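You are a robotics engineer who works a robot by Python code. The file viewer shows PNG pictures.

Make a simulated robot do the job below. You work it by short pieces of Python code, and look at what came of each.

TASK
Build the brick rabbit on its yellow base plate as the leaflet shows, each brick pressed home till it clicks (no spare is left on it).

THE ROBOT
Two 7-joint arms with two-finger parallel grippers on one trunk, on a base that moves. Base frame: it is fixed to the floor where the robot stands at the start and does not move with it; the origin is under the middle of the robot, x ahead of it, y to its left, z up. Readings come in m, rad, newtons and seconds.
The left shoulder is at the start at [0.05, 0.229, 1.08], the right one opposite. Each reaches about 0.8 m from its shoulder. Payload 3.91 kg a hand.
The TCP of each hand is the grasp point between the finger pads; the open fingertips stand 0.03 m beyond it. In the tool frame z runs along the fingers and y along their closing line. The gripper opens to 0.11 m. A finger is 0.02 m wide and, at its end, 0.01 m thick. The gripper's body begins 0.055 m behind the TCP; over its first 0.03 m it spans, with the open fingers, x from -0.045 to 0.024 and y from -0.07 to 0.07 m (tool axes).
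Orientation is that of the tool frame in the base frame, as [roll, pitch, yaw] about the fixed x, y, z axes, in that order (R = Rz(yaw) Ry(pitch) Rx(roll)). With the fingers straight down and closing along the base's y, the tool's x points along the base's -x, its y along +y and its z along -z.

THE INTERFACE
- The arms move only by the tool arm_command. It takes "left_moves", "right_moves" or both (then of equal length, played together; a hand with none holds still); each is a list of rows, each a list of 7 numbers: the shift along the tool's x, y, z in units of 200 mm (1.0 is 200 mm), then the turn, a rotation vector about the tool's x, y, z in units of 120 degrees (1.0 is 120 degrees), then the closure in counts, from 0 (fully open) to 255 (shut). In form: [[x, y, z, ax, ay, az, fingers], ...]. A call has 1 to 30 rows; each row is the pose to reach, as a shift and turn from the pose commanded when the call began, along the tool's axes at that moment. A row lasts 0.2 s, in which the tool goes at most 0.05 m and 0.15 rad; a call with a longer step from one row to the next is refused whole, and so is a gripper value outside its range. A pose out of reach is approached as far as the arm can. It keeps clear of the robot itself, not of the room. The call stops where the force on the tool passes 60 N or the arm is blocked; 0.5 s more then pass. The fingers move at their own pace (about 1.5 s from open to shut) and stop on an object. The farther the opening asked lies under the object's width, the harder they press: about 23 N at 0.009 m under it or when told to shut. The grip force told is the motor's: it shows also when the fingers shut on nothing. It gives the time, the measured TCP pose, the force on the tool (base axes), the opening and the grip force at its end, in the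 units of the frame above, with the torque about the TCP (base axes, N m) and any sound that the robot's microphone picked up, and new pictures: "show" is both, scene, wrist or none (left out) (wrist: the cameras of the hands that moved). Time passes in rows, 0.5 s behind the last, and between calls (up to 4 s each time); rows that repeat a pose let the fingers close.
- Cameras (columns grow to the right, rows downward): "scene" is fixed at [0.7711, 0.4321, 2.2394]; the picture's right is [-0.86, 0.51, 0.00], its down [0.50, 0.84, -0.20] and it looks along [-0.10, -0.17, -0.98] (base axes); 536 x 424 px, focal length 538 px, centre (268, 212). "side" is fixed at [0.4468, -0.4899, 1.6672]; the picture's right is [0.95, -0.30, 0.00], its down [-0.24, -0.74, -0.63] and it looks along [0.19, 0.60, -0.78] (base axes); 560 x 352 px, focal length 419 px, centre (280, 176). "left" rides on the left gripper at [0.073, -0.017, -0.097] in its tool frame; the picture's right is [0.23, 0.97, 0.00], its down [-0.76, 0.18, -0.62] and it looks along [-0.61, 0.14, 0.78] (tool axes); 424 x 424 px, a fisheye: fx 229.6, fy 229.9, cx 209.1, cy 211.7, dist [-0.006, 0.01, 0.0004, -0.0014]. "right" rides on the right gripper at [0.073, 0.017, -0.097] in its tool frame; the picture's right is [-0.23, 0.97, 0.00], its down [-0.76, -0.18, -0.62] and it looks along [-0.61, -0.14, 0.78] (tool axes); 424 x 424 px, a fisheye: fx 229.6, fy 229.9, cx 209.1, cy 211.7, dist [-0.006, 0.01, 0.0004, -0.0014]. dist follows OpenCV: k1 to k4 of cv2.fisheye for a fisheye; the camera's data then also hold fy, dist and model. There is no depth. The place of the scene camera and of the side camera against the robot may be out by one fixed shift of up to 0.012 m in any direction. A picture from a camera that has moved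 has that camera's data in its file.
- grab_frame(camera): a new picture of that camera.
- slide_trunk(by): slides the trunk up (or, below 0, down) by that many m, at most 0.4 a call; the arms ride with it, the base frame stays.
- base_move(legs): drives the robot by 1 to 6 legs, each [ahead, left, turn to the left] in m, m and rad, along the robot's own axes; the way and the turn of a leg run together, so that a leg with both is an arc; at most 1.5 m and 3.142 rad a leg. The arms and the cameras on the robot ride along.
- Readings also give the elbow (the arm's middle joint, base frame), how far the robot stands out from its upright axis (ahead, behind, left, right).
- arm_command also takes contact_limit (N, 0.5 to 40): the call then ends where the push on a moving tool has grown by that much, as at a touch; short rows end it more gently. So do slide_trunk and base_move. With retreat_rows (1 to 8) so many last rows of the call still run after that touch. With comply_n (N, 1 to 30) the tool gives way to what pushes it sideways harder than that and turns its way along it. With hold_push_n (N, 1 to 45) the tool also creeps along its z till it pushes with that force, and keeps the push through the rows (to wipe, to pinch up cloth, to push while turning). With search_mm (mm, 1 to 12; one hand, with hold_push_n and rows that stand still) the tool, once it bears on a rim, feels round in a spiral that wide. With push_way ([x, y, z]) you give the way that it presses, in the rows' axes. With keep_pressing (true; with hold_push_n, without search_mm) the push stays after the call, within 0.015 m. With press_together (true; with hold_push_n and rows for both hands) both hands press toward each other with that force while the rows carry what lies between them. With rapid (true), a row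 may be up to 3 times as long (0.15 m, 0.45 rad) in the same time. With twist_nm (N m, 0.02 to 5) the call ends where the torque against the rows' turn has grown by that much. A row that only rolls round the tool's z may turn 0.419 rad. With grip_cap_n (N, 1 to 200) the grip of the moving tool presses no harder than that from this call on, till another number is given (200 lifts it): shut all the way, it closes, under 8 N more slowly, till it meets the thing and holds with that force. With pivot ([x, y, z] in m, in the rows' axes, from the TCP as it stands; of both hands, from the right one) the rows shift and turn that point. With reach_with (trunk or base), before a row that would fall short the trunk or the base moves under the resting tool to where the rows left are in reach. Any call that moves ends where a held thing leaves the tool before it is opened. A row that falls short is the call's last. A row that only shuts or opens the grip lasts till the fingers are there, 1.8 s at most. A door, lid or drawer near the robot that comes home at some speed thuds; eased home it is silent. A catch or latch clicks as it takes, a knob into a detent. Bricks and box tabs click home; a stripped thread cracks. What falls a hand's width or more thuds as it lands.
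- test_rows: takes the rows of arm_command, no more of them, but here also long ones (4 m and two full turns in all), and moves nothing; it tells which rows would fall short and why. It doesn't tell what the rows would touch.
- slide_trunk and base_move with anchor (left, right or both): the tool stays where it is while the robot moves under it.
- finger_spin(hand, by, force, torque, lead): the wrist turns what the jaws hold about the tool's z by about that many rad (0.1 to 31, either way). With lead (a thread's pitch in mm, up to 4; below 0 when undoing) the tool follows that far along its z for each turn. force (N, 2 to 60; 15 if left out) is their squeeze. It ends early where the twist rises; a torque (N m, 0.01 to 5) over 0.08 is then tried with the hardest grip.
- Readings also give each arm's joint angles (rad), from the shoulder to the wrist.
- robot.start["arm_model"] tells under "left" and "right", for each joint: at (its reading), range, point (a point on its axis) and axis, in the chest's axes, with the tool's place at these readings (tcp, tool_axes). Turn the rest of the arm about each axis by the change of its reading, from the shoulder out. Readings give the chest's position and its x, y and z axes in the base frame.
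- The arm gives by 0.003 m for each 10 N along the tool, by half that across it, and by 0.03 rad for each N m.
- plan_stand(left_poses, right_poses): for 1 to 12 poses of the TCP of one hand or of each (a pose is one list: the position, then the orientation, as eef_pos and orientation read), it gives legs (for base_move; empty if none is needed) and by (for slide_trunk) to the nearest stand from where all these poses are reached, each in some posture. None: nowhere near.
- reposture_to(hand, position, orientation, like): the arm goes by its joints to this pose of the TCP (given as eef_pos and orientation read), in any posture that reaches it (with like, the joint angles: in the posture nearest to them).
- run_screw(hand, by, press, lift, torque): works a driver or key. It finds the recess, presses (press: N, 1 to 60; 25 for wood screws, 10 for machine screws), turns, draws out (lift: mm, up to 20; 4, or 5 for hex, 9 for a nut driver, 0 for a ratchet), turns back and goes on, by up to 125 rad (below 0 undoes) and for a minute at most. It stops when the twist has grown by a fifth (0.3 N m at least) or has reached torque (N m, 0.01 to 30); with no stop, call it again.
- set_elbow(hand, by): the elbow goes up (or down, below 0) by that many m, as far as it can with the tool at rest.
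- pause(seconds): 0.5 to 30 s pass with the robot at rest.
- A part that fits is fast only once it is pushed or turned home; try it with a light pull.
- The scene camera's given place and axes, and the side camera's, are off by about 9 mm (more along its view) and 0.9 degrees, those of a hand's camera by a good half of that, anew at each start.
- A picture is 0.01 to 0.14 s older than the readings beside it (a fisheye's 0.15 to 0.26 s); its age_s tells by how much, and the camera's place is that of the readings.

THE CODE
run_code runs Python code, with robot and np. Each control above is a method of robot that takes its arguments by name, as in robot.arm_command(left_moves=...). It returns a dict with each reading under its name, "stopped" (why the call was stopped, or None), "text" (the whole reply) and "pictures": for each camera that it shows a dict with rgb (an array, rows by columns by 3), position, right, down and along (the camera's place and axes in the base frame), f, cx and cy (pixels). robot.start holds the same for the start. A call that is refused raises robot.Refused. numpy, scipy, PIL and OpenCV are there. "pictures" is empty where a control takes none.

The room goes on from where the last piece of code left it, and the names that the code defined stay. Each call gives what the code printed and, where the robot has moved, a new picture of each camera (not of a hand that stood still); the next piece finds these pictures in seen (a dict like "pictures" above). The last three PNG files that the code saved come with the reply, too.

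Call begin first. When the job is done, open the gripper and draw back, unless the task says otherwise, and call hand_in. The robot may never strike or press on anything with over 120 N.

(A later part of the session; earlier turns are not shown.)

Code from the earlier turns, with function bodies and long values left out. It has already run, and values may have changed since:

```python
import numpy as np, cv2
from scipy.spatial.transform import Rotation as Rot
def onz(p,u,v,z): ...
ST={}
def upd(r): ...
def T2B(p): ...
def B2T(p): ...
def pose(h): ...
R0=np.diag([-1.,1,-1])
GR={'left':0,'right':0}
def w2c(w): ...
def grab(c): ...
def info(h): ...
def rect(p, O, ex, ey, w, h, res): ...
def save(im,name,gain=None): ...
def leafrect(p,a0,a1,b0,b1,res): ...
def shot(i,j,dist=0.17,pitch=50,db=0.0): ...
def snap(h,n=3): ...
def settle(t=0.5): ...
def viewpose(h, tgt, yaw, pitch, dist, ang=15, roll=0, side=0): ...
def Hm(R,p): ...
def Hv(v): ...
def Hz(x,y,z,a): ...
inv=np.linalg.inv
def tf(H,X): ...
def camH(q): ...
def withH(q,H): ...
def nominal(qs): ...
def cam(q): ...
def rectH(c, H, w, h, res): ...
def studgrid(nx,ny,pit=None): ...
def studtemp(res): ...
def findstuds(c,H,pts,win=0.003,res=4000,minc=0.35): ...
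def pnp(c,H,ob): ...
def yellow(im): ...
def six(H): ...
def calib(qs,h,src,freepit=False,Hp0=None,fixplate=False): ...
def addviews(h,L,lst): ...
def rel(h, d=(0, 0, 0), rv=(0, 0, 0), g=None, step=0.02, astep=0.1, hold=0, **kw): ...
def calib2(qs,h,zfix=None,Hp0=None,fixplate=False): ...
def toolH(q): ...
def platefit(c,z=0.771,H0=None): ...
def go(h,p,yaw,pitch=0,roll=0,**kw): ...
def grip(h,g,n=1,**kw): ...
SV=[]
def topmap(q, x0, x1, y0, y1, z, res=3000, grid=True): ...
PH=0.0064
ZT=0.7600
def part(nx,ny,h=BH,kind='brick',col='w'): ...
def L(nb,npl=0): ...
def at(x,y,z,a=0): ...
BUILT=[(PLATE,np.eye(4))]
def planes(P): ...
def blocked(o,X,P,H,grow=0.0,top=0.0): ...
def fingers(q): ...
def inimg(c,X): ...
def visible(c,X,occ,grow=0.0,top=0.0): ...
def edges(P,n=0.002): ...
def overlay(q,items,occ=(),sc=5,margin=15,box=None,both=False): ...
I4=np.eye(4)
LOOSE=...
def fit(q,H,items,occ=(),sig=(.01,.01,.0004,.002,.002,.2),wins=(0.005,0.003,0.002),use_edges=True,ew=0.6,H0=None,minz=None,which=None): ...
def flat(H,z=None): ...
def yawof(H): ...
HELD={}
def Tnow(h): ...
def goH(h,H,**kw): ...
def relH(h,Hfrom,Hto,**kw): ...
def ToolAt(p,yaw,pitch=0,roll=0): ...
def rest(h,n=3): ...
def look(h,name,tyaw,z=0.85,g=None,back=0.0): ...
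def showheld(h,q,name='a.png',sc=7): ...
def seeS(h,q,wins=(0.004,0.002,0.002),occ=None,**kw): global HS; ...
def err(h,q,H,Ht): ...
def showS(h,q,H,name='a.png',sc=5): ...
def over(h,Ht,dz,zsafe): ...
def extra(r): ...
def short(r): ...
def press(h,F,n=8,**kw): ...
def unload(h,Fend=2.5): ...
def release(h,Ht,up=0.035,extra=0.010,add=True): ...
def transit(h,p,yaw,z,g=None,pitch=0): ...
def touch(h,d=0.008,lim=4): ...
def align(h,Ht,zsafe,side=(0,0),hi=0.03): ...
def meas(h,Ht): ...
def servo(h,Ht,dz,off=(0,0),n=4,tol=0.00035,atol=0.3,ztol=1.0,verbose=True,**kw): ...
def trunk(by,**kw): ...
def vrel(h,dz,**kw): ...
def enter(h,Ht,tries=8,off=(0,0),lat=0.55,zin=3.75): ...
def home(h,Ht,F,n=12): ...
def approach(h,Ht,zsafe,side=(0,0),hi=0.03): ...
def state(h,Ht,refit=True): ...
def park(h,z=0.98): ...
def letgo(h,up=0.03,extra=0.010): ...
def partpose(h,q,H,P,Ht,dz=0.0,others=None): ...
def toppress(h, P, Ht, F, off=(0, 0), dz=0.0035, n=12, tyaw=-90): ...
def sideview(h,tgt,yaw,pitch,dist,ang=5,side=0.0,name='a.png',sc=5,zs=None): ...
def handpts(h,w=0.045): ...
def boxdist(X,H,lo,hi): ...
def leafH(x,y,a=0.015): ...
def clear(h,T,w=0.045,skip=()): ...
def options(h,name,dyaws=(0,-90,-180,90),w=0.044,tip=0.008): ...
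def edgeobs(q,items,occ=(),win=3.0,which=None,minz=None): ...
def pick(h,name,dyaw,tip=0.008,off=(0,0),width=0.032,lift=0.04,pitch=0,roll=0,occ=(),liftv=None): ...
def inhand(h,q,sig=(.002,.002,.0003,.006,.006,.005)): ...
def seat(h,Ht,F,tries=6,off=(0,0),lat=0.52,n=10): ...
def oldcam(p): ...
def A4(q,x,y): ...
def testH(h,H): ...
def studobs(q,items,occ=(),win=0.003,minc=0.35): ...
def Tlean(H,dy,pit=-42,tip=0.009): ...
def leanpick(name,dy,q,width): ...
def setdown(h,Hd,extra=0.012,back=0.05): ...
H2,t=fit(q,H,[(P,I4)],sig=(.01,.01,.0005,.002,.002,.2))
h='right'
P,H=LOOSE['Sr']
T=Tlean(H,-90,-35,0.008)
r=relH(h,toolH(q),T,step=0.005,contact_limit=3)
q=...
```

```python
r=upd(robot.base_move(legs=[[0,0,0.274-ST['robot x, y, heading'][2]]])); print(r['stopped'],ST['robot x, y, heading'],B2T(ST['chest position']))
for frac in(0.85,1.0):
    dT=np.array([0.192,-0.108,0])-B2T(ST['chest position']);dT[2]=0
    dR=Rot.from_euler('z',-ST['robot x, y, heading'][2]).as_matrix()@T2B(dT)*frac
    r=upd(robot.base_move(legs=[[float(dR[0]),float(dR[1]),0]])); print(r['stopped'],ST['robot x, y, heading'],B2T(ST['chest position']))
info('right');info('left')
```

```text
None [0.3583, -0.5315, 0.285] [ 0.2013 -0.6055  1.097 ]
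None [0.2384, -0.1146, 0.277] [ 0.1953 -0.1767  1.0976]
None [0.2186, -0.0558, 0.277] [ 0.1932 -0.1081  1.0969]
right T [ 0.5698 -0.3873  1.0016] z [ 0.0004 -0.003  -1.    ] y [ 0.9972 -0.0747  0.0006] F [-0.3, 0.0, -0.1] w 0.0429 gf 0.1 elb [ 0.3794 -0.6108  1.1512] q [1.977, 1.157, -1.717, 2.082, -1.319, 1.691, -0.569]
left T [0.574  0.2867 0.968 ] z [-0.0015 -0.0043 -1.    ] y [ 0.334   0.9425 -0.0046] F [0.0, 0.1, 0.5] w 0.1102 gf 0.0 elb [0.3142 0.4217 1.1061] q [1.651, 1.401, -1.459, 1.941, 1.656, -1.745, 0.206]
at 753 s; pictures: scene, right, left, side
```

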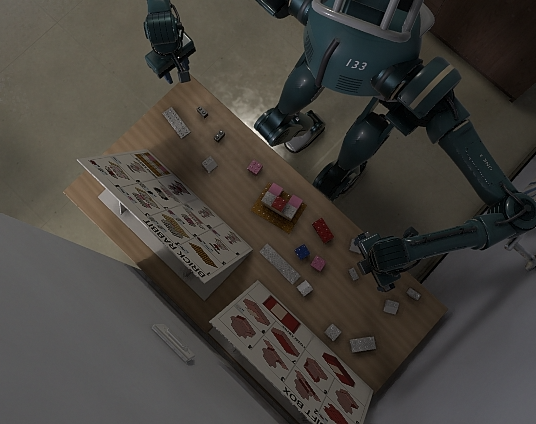

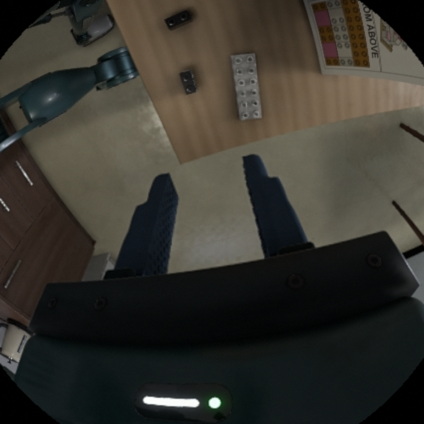

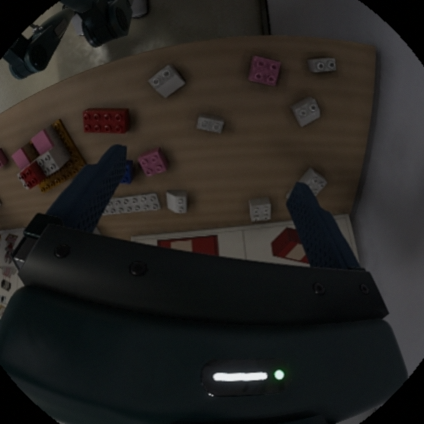

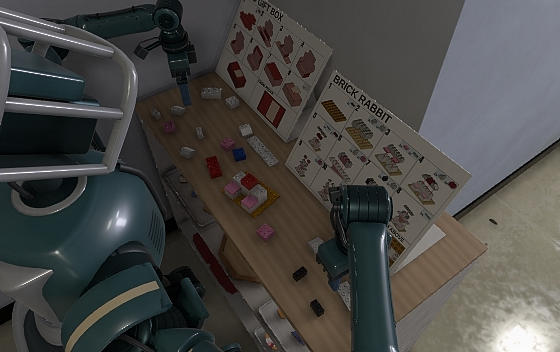

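```python
def fetch(h,name,dyaw,z,w=0.044,**kw):
    H=LOOSE[name][1]; ty=yawof(H)+dyaw; ty=(ty+260)%360-260
    T=Tnow(h); y0=yawof(T@Hm(R0,[0,0,0])); y0=(y0+260)%360-260
    if T[2,3]<z-0.003: goH(h,Hz(0,0,z-T[2,3],0)@T,fix=0)
    if abs(ty-y0)>150:
        T=Tnow(h);go(h,[(T[0,3]+H[0,3])/2,(T[1,3]+H[1,3])/2,z],(ty+y0)/2,fix=0)
    print(clear(h,ToolAt(tf(H,[0,0,kw.get('tip',0.008)+0.0305]),ty),w,(name,)))
    transit(h,H[:2,3],ty,z,w2c(w))
    look(h,name,ty)
    q=pick(h,name,dyaw,**kw); showheld(h,q,'b.png',6); return q
q=fetch('right','Sr',-90,0.90,tip=0.003,off=(0,-0.002))
Ht=at(0,32,L(2),0)
q,H=approach('right',Ht,0.91,side=(0,0.002)); showS('right',q,H,'a.png',4)
```

```text
{'leaf': 51, 'wall': 646, 'table': 3, 'tower': 109, 'K1': 30}
look Sr [ 650.02 -215.36  759.32   -0.      0.     -4.64] ns 2 es 0.09 ne 19 ee 0.19
 pre [ 649.35 -216.21  759.91   -0.     -0.01   -4.74] ns 2 es 0.16 ne 18 ee 0.25
 open [   1.31    0.46   31.7  -179.94    0.02   89.78] ns 2 es 0.09 ne 17 ee 0.14
right T [ 0.649  -0.216   0.7913] z [-0.0007 -0.0009 -1.    ] y [ 0.9966 -0.0827 -0.0006] F [-0.1, 0.3, 0.5] w 0.0311 gf 22.0 elb [ 0.5226 -0.4697  1.0812] q [1.527, 0.511, -1.881, 1.67, -1.646, 1.246, -0.309]
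 inhand [   1.43    0.1    31.75 -179.88   -0.02   90.  ] ns 2 es 0.32 ne 11 ee 0.49
 servo 0 [1.28 0.62 1.44 0.19 0.02 0.07] ns 12 es 0.30 ne 67 ee 0.26
 servo 1 [ 0.67 -0.04  1.55  0.18  0.09 -0.  ] ns 12 es 0.24 ne 67 ee 0.23
 servo 2 [-0.27 -0.57  0.01  0.18  0.15  0.  ] ns 12 es 0.26 ne 67 ee 0.16
 inhand [   1.68    0.14   31.7  -179.92   -0.02   90.03] ns 2 es 0.28 ne 12 ee 0.39
 servo 0 [-0.12 -0.41 19.07  0.14  0.18 -0.07] ns 12 es 0.25 ne 68 ee 0.23
 servo 1 [-0.36  0.32 -0.29 -0.32  0.   -0.19] ns 10 es 0.31 ne 62 ee 0.18
at 772 s; pictures: scene, right, side, b.png, a.png
```

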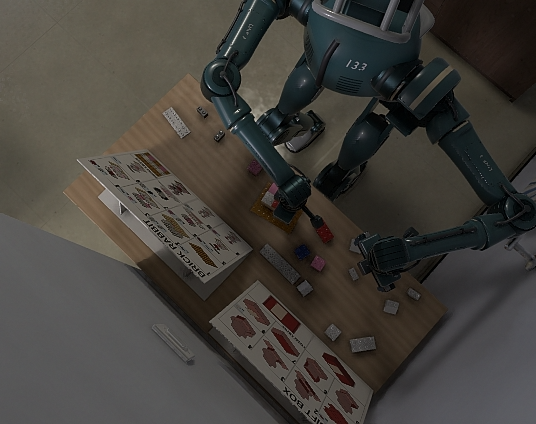

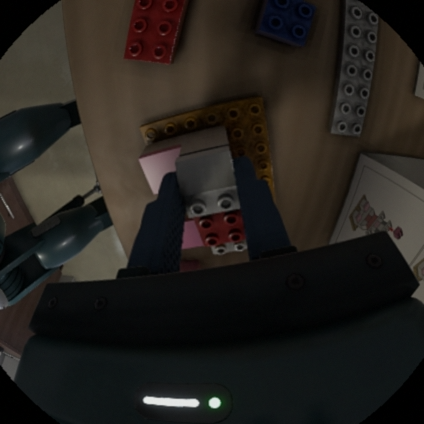

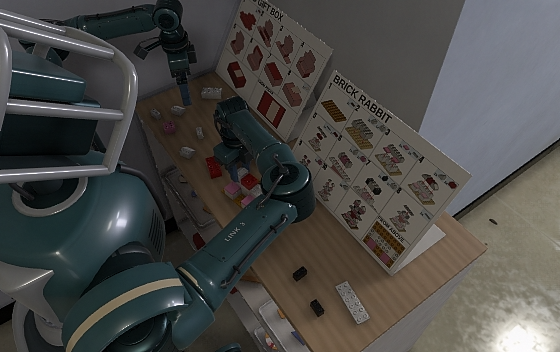

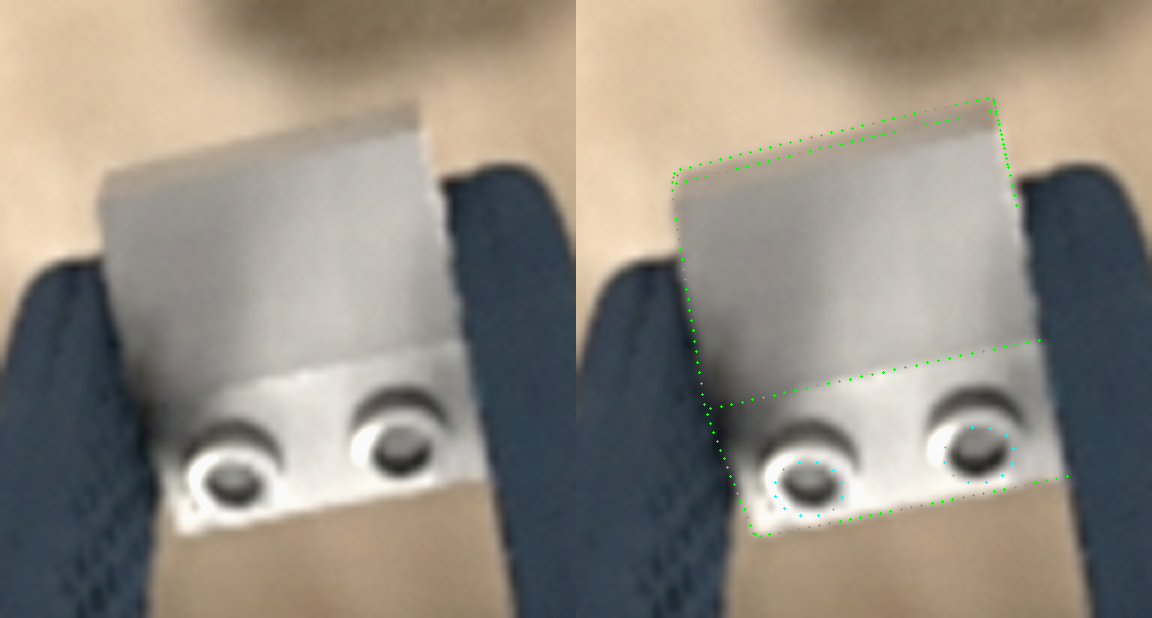

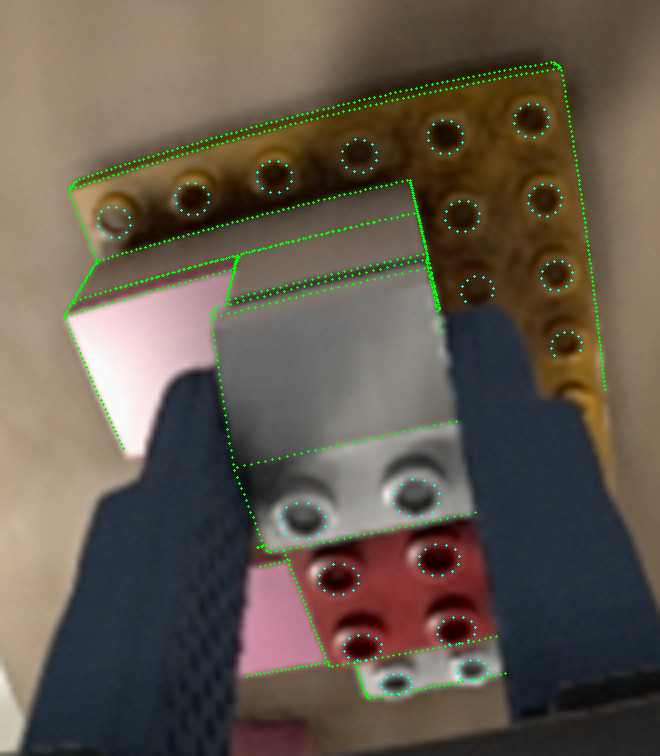

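```python
LIP=0.0066
def planes(P):
    pl=[([1,0,0],P['hx']),([-1,0,0],P['hx']),([0,1,0],P['hy']),([0,-1,0],P['hy']),([0,0,1],P['h']),([0,0,-1],0)]
    if P['kind']=='slope': pl.append(([0,(P['h']-LIP)/P['hy'],1.0],P['h']))
    return pl
def edges(P,n=0.002):
    hx,hy,h=P['hx'],P['hy'],P['h'];E=[]
    if P['kind']=='slope': prof=[(-hy,0),(hy,0),(hy,LIP),(0,h),(-hy,h)]
    else: prof=[(-hy,0),(hy,0),(hy,h),(-hy,h)]
    for k,(y,z) in enumerate(prof):
        y2,z2=prof[(k+1)%len(prof)]
        E+=[([-hx,y,z],[hx,y,z]),([hx,y,z],[hx,y2,z2]),([-hx,y,z],[-hx,y2,z2])]
    X=[];D=[];I=[]
    for k,(a,b) in enumerate(E):
        a=np.array(a);b=np.array(b);l=np.linalg.norm(b-a);m=max(1,int(l/n))
        for t in (np.arange(m)+.5)/m: X.append(a+(b-a)*t);D.append((b-a)/l);I.append(k)
    return np.array(X),np.array(D),np.array(I)
inhand('right',q)
res=seat('right',Ht,17,off=(0,0.0001));print(res)
if res=='click': q,H=release('right',Ht); showS('right',q,H,'b.png',4)
```

```text
inhand [  1.34   0.17  32.01 179.94  -0.05  90.01] ns 2 es 0.30 ne 13 ee 0.11
 servo 1 [ 0.18  0.24  0.56 -0.12 -0.2   0.12] ns 10 es 0.30 ne 64 ee 0.21
 down [ 0.1   0.41  3.94 -0.17 -0.14  0.05] F [1.2, -0.8, 2.9]
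 press 17 F [0.6, -2.8, 17.0] z 0.8364 heard: click
 inhand [   0.94    0.1    32.79 -179.56    0.14   90.  ] ns 2 es 0.16 ne 10 ee 0.07
 state [ 0.1   0.04 -0.07  0.48 -0.39  0.05] ns 11 es 0.36 ne 58 ee 0.23 F [0.1, -3.6, 18.9] Tq [-0.11, 0.05, -0.02] S [599.13  10.52  13.08]
click
 unloaded [-0.2 -0.5  2.4]
 placed [ 0.19  0.15  0.17  0.2  -0.62  0.  ] ns 2 es 0.12 ne 19 ee 0.22 | S [599.79  10.2   13.06] ns 17 es 0.26 ne 145 ee 0.25
at 784 s; pictures: scene, right, side, b.png
```

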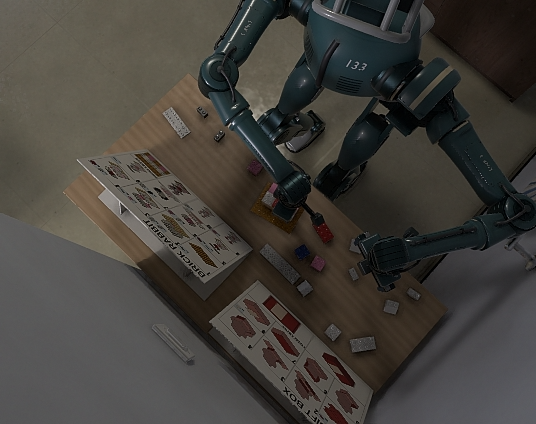

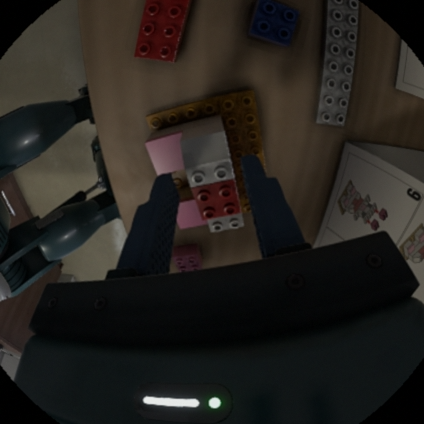

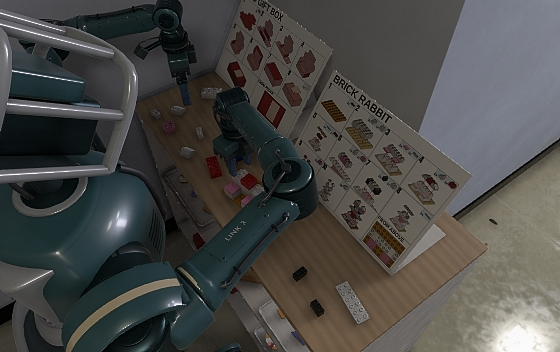

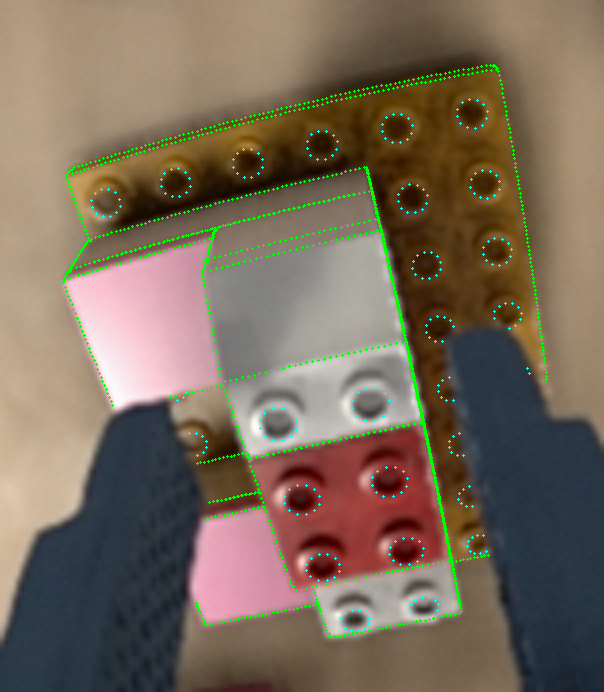

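```python
park('right',0.96)
q_=SV[4]
print([onz(cam(q_),u,v,ZT+0.003) for u,v in[(160,212)]])
save(topmap(SV[4],0.66,0.86,0.05,0.45,ZT+0.003),'c.png',1)
q=fetch('left','S1',90,0.90,tip=0.004,off=(0,-0.002))
Ht=at(0,-32,L(2),180)
q,H=approach('left',Ht,0.91,side=(0,-0.002)); showS('left',q,H,'a.png',4)
```

```text
[array([0.8144, 0.2191, 0.763 ])]
{'leaf': 34, 'wall': 207, 'table': 4, 'tower': 123, 'P22a': 17}
look S1 [710.14 216.64 759.51  -0.01  -0.   171.81] ns 2 es 0.11 ne 24 ee 0.05
 pre [711.07 215.16 759.8    0.     0.   171.78] ns 2 es 0.06 ne 24 ee 0.17
 open [  -1.41   -1.12   33.1  -179.79   -0.07  -90.35] ns 2 es 0.15 ne 24 ee 0.23
left T [0.7122 0.2174 0.7927] z [-0.0002  0.0031 -1.    ] y [ 0.9895 -0.1443 -0.0006] F [-0.7, 0.8, -0.3] w 0.0307 gf 22.9 elb [0.4453 0.3483 1.0442] q [1.283, 0.874, -1.517, 1.391, 1.414, -1.375, -1.189]
 inhand [  -1.4     0.03   33.14 -179.75    0.1   -89.99] ns 2 es 0.34 ne 9 ee 0.19
 servo 0 [-0.24 -0.45  1.88  0.45 -0.12 -0.39] ns 18 es 0.22 ne 128 ee 0.24
 servo 1 [-0.38 -0.64  0.85 -0.01 -0.4   0.14] ns 18 es 0.23 ne 125 ee 0.30
 inhand [  -1.44    0.01   33.19 -179.89   -0.06  -89.94] ns 2 es 0.84 ne 11 ee 0.32
 servo 0 [-0.24 -0.48 19.84 -0.16 -0.22  0.06] ns 18 es 0.21 ne 120 ee 0.28
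 servo 1 [ 0.17 -1.05  0.16 -0.09  0.23  0.01] ns 15 es 0.20 ne 115 ee 0.25
at 807 s; pictures: scene, right, left, side, c.png, b.png, a.png
```

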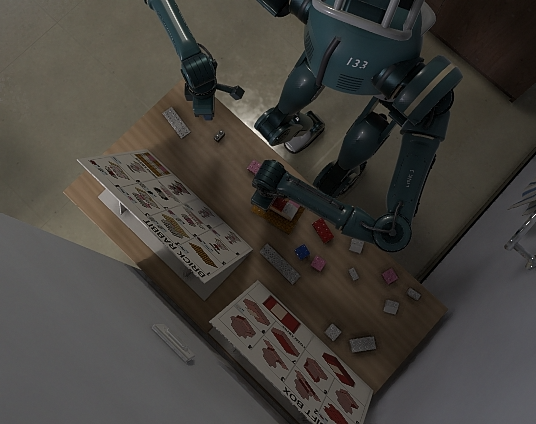

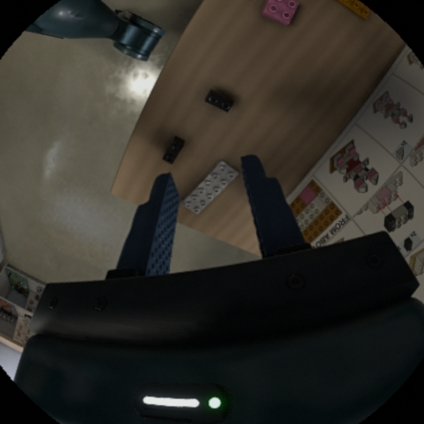

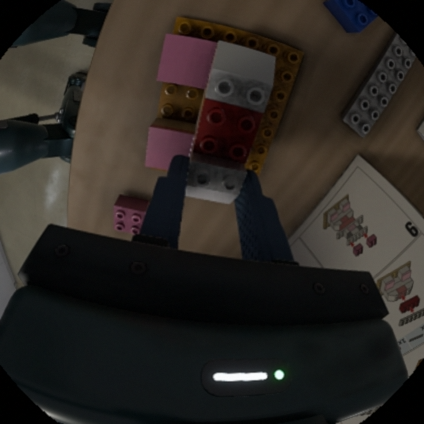

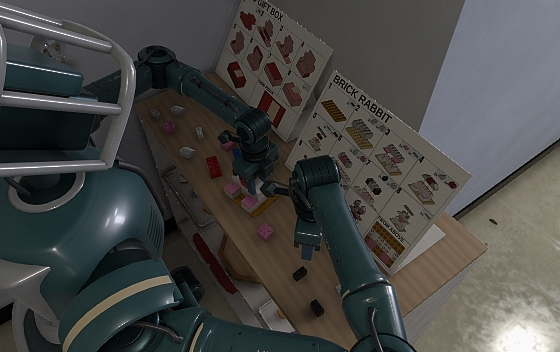

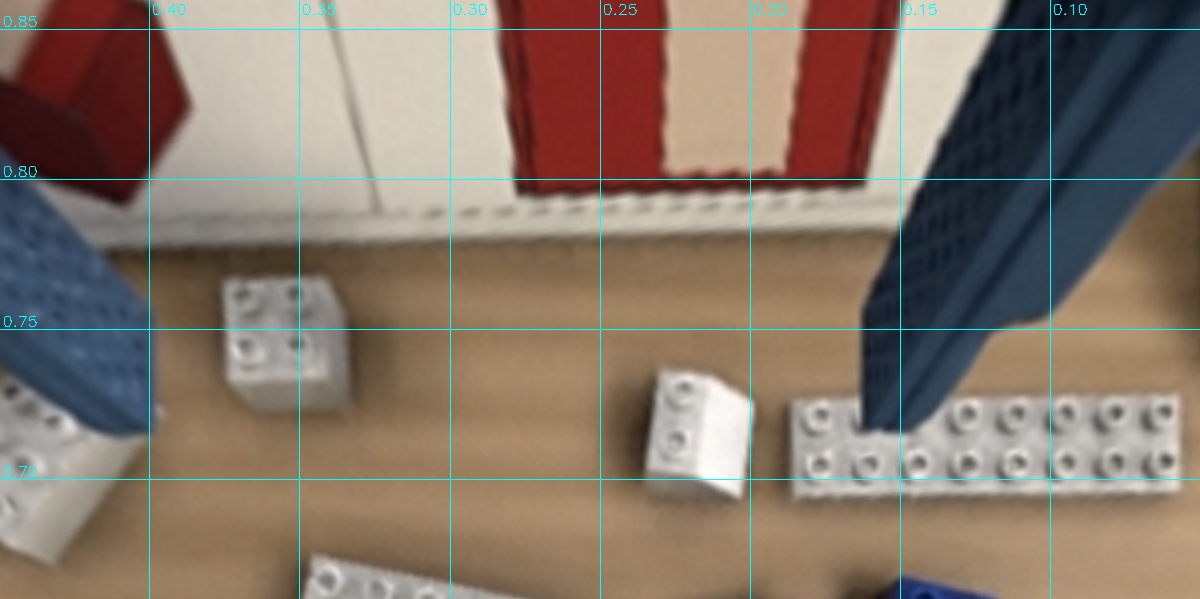

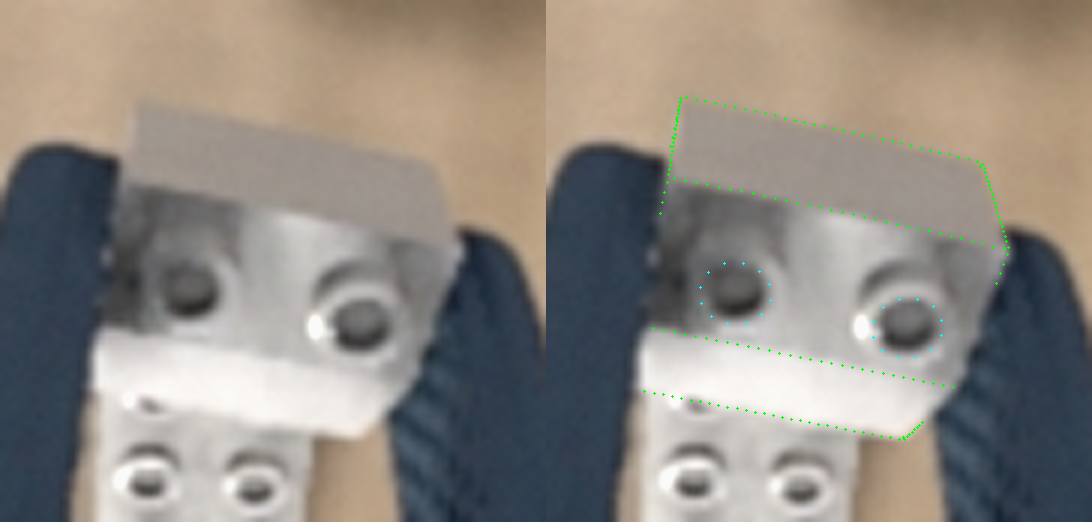

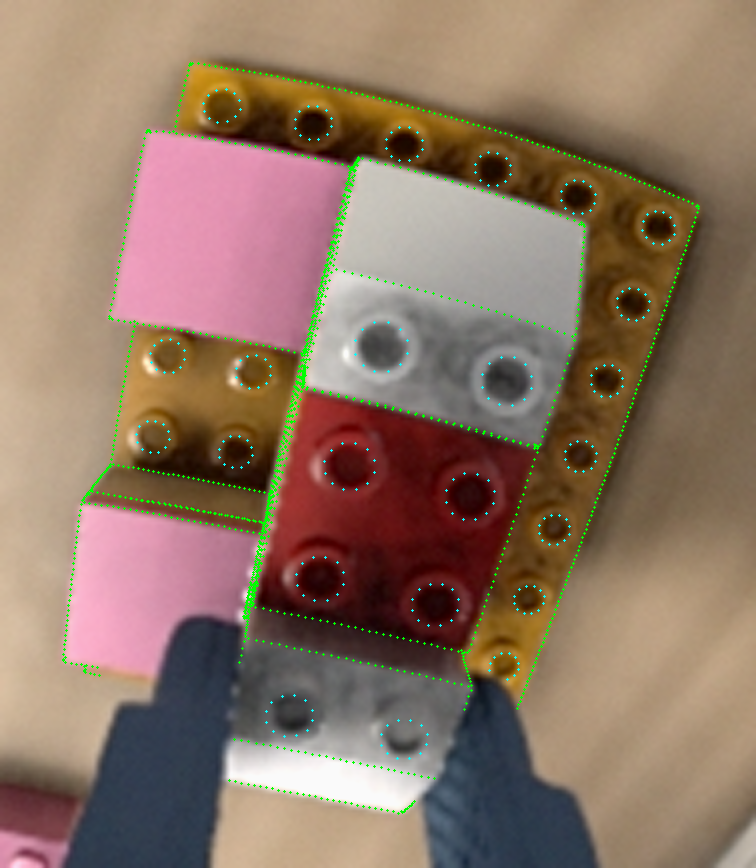

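```python
res=seat('left',Ht,17,off=(0,-0.0001));print(res)
if res=='click':
    q,H=release('left',Ht); showS('left',q,H,'c.png',4)
    q=fetch('left','R24',-90,0.91,tip=0.008)
    Ht=at(0,0,L(3),0)
    q,H=approach('left',Ht,0.93); showS('left',q,H,'a.png',4)
```

```text
servo 8 [ 0.38  0.03  0.84 -0.54 -0.05 -0.06] ns 15 es 0.23 ne 118 ee 0.26
 down [ 0.15 -0.04  4.07 -0.54  0.01  0.01] F [0.1, 0.8, 2.9]
 press 17 F [-3.2, 3.2, 17.5] z 0.8378 heard: click
 inhand [  0.17   0.08  31.08 179.25   0.58 -89.52] ns 2 es 1.09 ne 11 ee 0.40
 state [ 0.01 -1.63  2.69 -1.01 -0.47 -0.48] ns 15 es 0.20 ne 109 ee 0.27 F [-3.0, 1.6, 16.9] Tq [-0.04, 0.13, 0.01] S [600.01  10.12  13.16]
click
 unloaded [ 1.1 -0.7  2.8]
 placed [-0.24  0.08 -0.06 -0.4   0.68 -0.46] ns 2 es 0.14 ne 20 ee 0.14 | S [600.57  10.55  13.35] ns 18 es 0.21 ne 152 ee 0.31
{'leaf': 150, 'wall': 279, 'table': 8, 'tower': 35, 'B22': 23}
look R24 [560.42 142.92 759.84   0.     0.04 -14.29] ns 8 es 0.32 ne 31 ee 0.36
 pre [560.43 141.65 759.54   0.01   0.04 -14.3 ] ns 8 es 0.31 ne 31 ee 0.68
 open [ -1.     0.36  39.63 179.89   0.13  89.95] ns 8 es 0.19 ne 32 ee 0.68
left T [0.5605 0.1433 0.7992] z [-0.002   0.0026 -1.    ] y [ 0.9702 -0.2424 -0.0026] F [-0.2, 0.2, -0.5] w 0.0304 gf 22.9 elb [0.398  0.3859 1.0523] q [1.269, 1.084, -1.611, 2.1, 1.29, -1.384, -0.771]
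 inhand [ -0.86   0.15  39.6  179.81  -0.3   90.07] ns 7 es 0.29 ne 16 ee 0.25
 servo 0 [-0.62 -2.28  1.79 -0.23  0.03  0.22] ns 9 es 0.29 ne 116 ee 0.26
 servo 1 [ 0.1  -0.67  0.62  0.22  0.24  0.22] ns 8 es 0.21 ne 110 ee 0.25
 inhand [ -0.67  -0.04  39.55 179.82  -0.12  90.07] ns 7 es 0.31 ne 15 ee 0.59
 servo 0 [-0.06 -0.29 19.74  0.12  0.04  0.28] ns 8 es 0.24 ne 121 ee 0.25
 servo 1 [ 0.6  -0.44  0.4   0.25  0.12 -0.25] ns 8 es 0.25 ne 102 ee 0.23
at 846 s; pictures: scene, left, side, c.png, b.png, a.png
```

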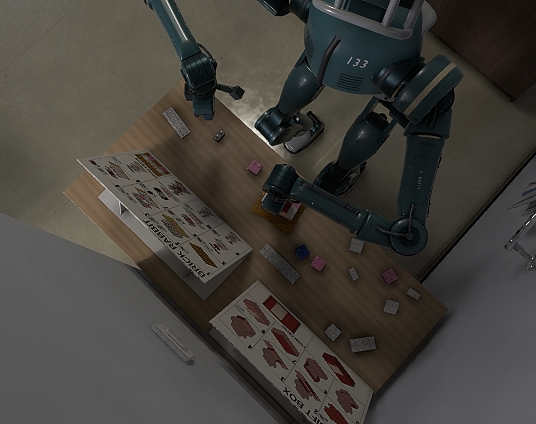

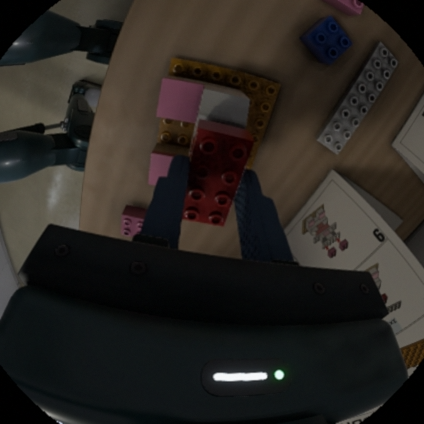

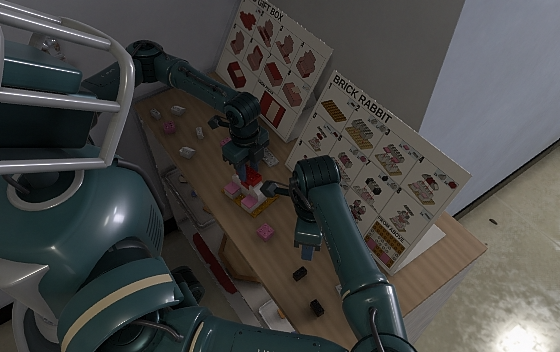

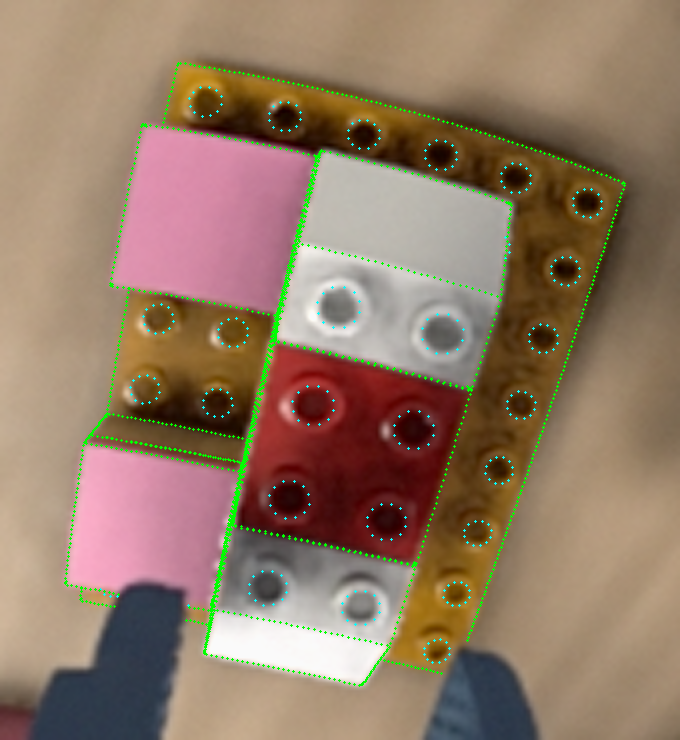

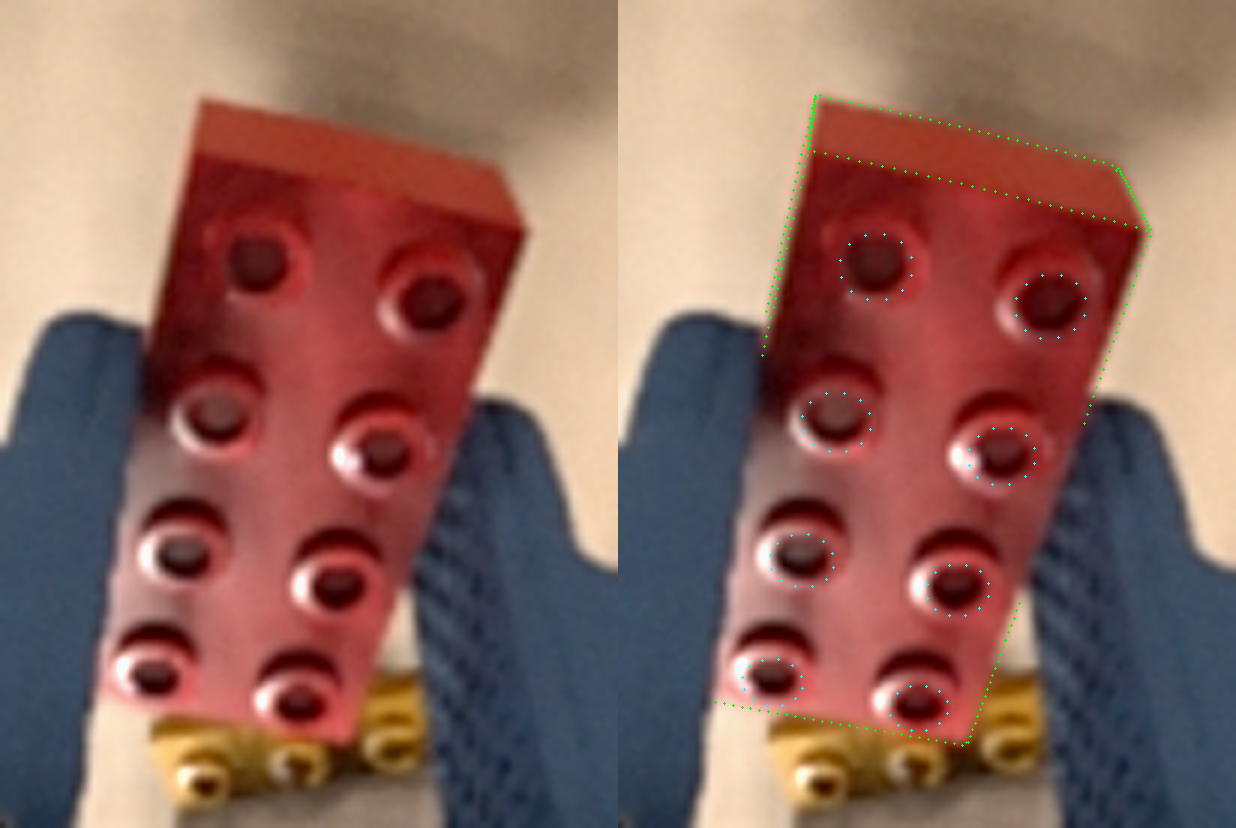

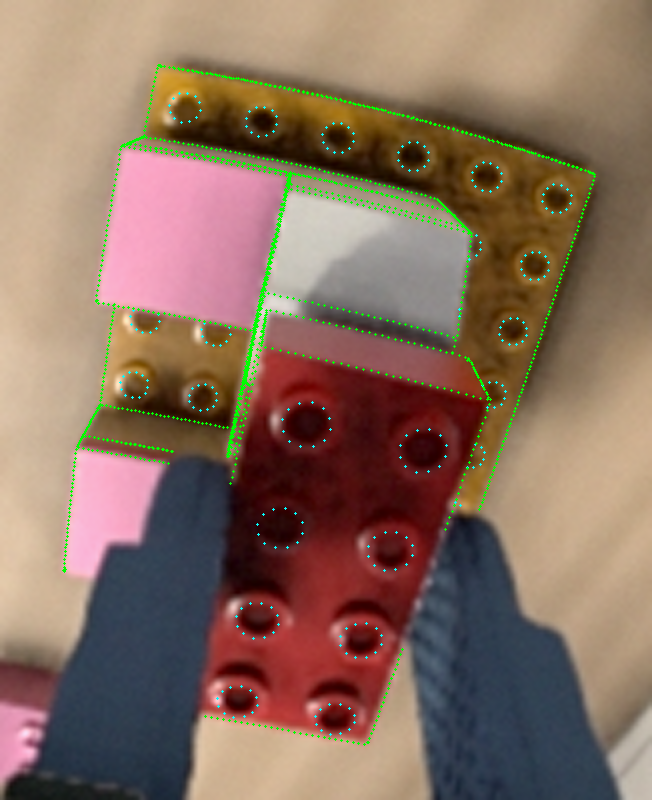

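```python
res=seat('left',Ht,31,n=14);print(res)
if res=='click':
    q,H=release('left',Ht); showS('left',q,H,'c.png',4)
B0=list(BUILT); BUILT.append((part(2,8,PH),at(0,0,L(4))))
options('right','P22r'); options('left','P22a'); BUILT[:]=B0
options('left','PL28',(-90,90),tip=0.001)
```

```text
servo 8 [ 0.14  0.17  0.18 -0.11  0.28  0.03] ns 8 es 0.16 ne 99 ee 0.27
 down [-0.3  -0.22  3.66 -0.19  0.15 -0.1 ] F [0.8, -1.8, 4.1]
 press 31 F [-3.0, 1.6, 29.3] z 0.8617 heard: click
 inhand [  -0.25    0.     37.57 -179.76   -0.07   90.25] ns 7 es 0.29 ne 16 ee 0.53
 state [-0.31  0.    0.56  0.04 -0.33 -0.41] ns 8 es 0.25 ne 102 ee 0.28 F [-3.3, 1.9, 29.1] Tq [0.04, 0.1, 0.0] S [600.57  11.18  13.55]
click
 unloaded [ 0.1 -0.6  3.4]
 placed [ 0.07  0.06  0.43 -0.04 -0.82 -0.28] ns 8 es 0.25 ne 32 ee 0.42 | S [600.62  10.36  13.78] ns 21 es 0.43 ne 182 ee 0.33
P22r 0 10 {'leaf': 147, 'wall': 571, 'table': 8, 'tower': 0, 'K1': 88}
P22r -90 -80 {'leaf': 129, 'wall': 541, 'table': 8, 'tower': 29, 'K1': 109}
P22r -180 -170 {'leaf': 118, 'wall': 575, 'table': 8, 'tower': 21, 'K1': 88}
P22r 90 100 {'leaf': 131, 'wall': 578, 'table': 8, 'tower': 10, 'K1': 104}
P22a 0 11 {'leaf': 120, 'wall': 256, 'table': 8, 'tower': 54, 'B22': 1}
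P22a -90 -79 {'leaf': 104, 'wall': 233, 'table': 8, 'tower': 59, 'PL28': 23}
P22a -180 -169 {'leaf': 98, 'wall': 260, 'table': 8, 'tower': 43, 'B22': 1}
P22a 90 101 {'leaf': 104, 'wall': 263, 'table': 8, 'tower': 55, 'PL28': 23}
PL28 -90 -89 {'leaf': 30, 'wall': 307, 'table': 1, 'tower': 43, 'B22': 9}
PL28 90 91 {'leaf': 36, 'wall': 347, 'table': 1, 'tower': 46, 'B22': 9}
at 868 s; pictures: scene, left, side, c.png
```

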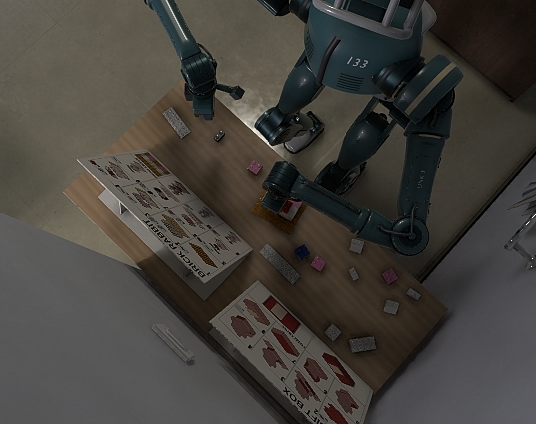

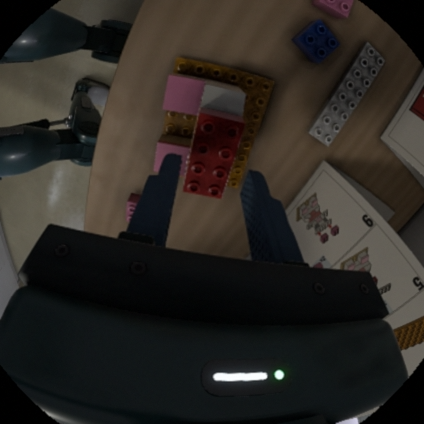

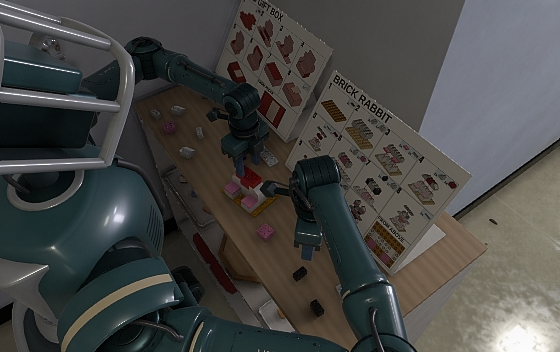

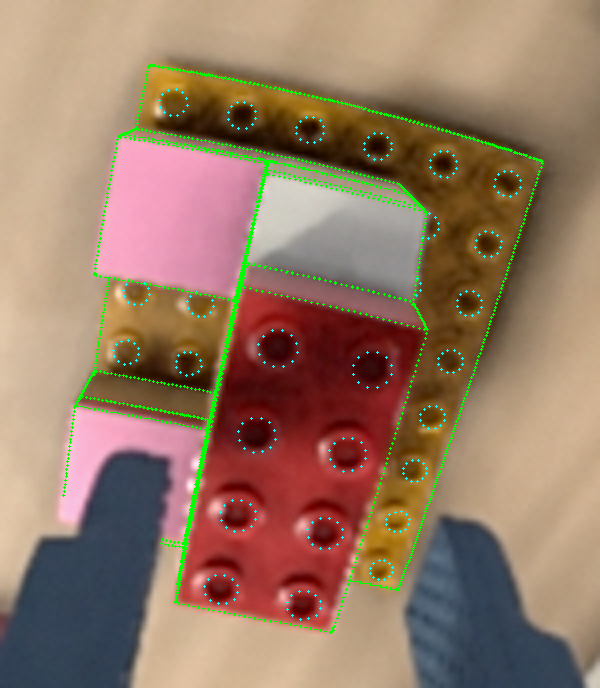

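```python
q=fetch('left','PL28',-90,0.93,w=0.042,tip=0.0015); showheld('left',q,'a.png',4)
T=Tnow('left');goH('left',Hz(-0.05,0.14,0.11,0)@T,fix=0)
q=fetch('right','P22r',-90,0.92,tip=0.008)
park('right',0.96)
```

```text
{'leaf': 30, 'wall': 307, 'table': 2, 'tower': 43, 'B22': 10}
look PL28 [710.11 121.55 760.27   0.01  -0.01   0.56] ns 16 es 0.13 ne 57 ee 0.10
 pre [709.47 121.92 759.71   0.05  -0.04   0.51] ns 16 es 0.18 ne 53 ee 0.11
 open [   0.14    0.75   32.04 -179.73   -0.07   89.7 ] ns 14 es 0.15 ne 47 ee 0.15
left T [0.7085 0.1219 0.7914] z [ 0.0026 -0.005  -1.    ] y [1.     0.0022 0.0026] F [-0.3, -0.1, -0.4] w 0.0311 gf 23.5 elb [0.4755 0.314  1.0273] q [1.234, 0.709, -1.461, 1.45, 1.332, -1.428, -0.826]
 inhand [   0.46    0.13   31.93 -179.61    0.02   89.81] ns 13 es 0.20 ne 28 ee 0.17
{'leaf': 129, 'wall': 541, 'table': 8, 'tower': 36, 'K1': 109}
look P22r [ 564.86 -118.82  760.47    0.01   -0.02   10.59] ns 4 es 0.12 ne 21 ee 0.18
 pre [ 565.22 -118.74  759.74   -0.01   -0.02   10.42] ns 4 es 0.26 ne 21 ee 0.23
 open [  0.82   0.08  38.22 179.93   0.27  90.52] ns 4 es 0.14 ne 20 ee 0.24
right T [ 0.5662 -0.1192  0.7974] z [ 0.0006  0.0052 -1.    ] y [0.9825 0.1861 0.0016] F [0.6, 0.4, -1.0] w 0.0307 gf 23.4 elb [ 0.5412 -0.4081  1.0685] q [1.468, 0.302, -1.834, 1.824, -1.745, 1.309, -0.197]
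 inhand [  0.95   0.07  38.25 179.9    0.04  90.01] ns 4 es 0.35 ne 11 ee 0.18
at 893 s; pictures: scene, right, left, side, a.png, b.png
```

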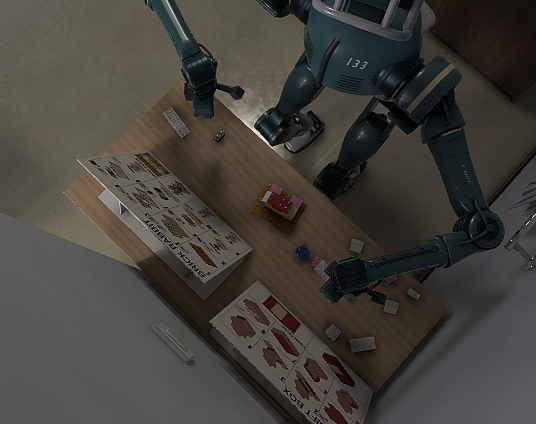

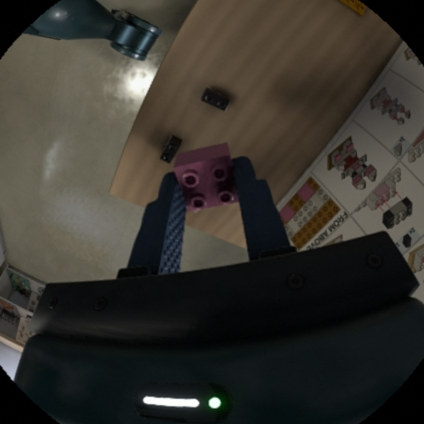

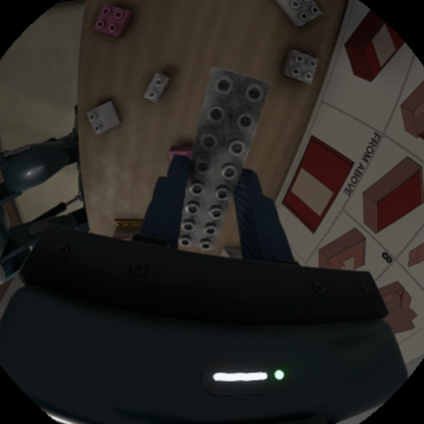

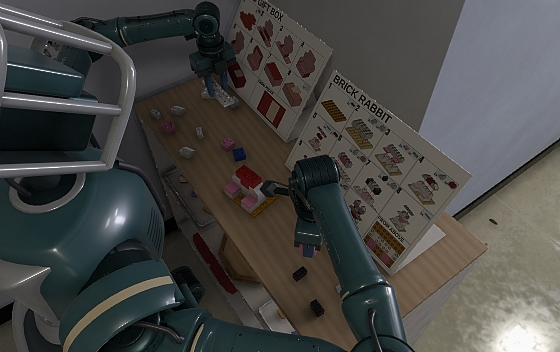

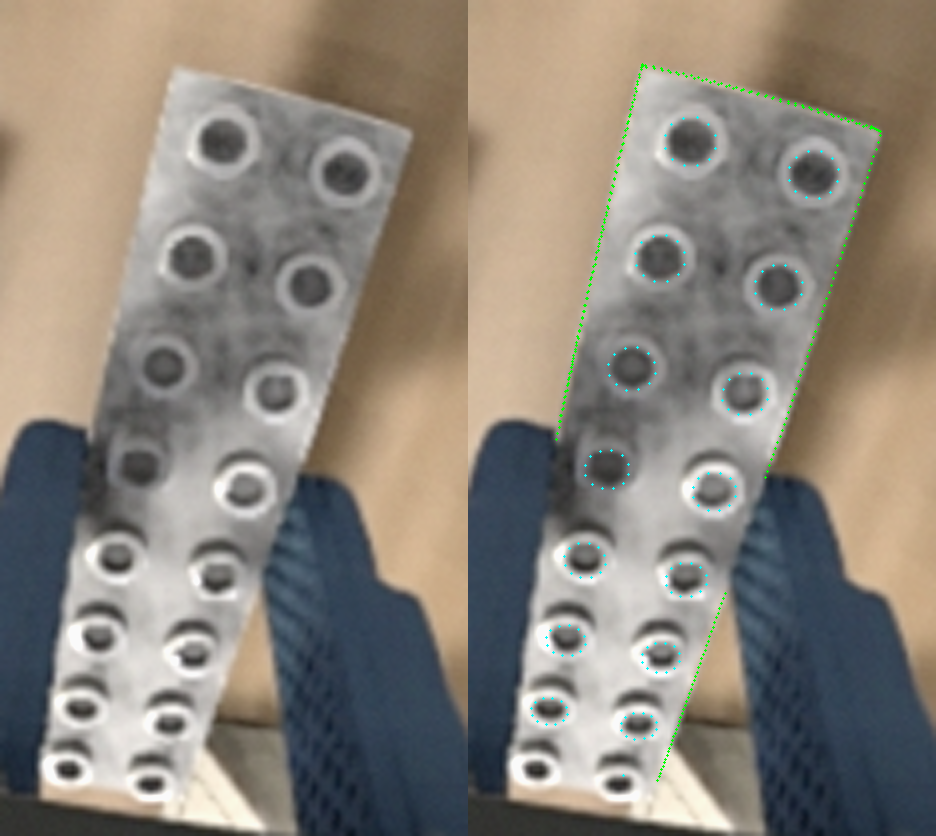

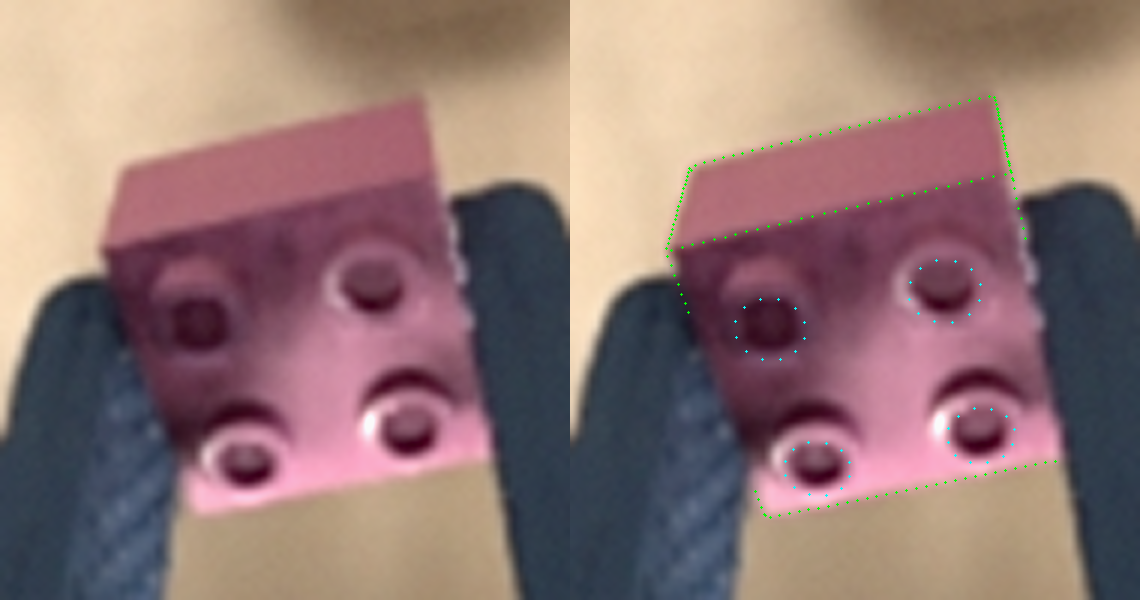

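```python
Ht=at(0,0,L(4),0)
q,H=approach('left',Ht,0.95); showS('left',q,H,'a.png',4); print(six(H))
```

```text
servo 0 [-1.21 -0.    5.87 -0.31 -0.26  0.47] ns 3 es 0.28 ne 109 ee 0.35
 servo 1 [ 1.27 -0.06  0.54  0.12  0.35 -0.24] ns 2 es 0.30 ne 99 ee 0.20
 servo 2 [ 0.45 -0.49  0.41  0.14  0.32 -0.25] ns 2 es 0.47 ne 75 ee 0.21
 inhand [   0.45    0.08   31.79 -179.52    0.01   89.8 ] ns 13 es 0.33 ne 29 ee 0.24
 servo 0 [-0.82 -0.62 18.17  0.25  0.54 -0.28] ns 2 es 1.17 ne 99 ee 0.20
 servo 1 [-1.5  -0.59  1.88 -0.12  0.15 -0.39] ns 2 es 1.28 ne 71 ee 0.16
[602.32  11.05 759.38   0.02  -0.02  13.89]
at 902 s; pictures: scene, left, side, a.png
```

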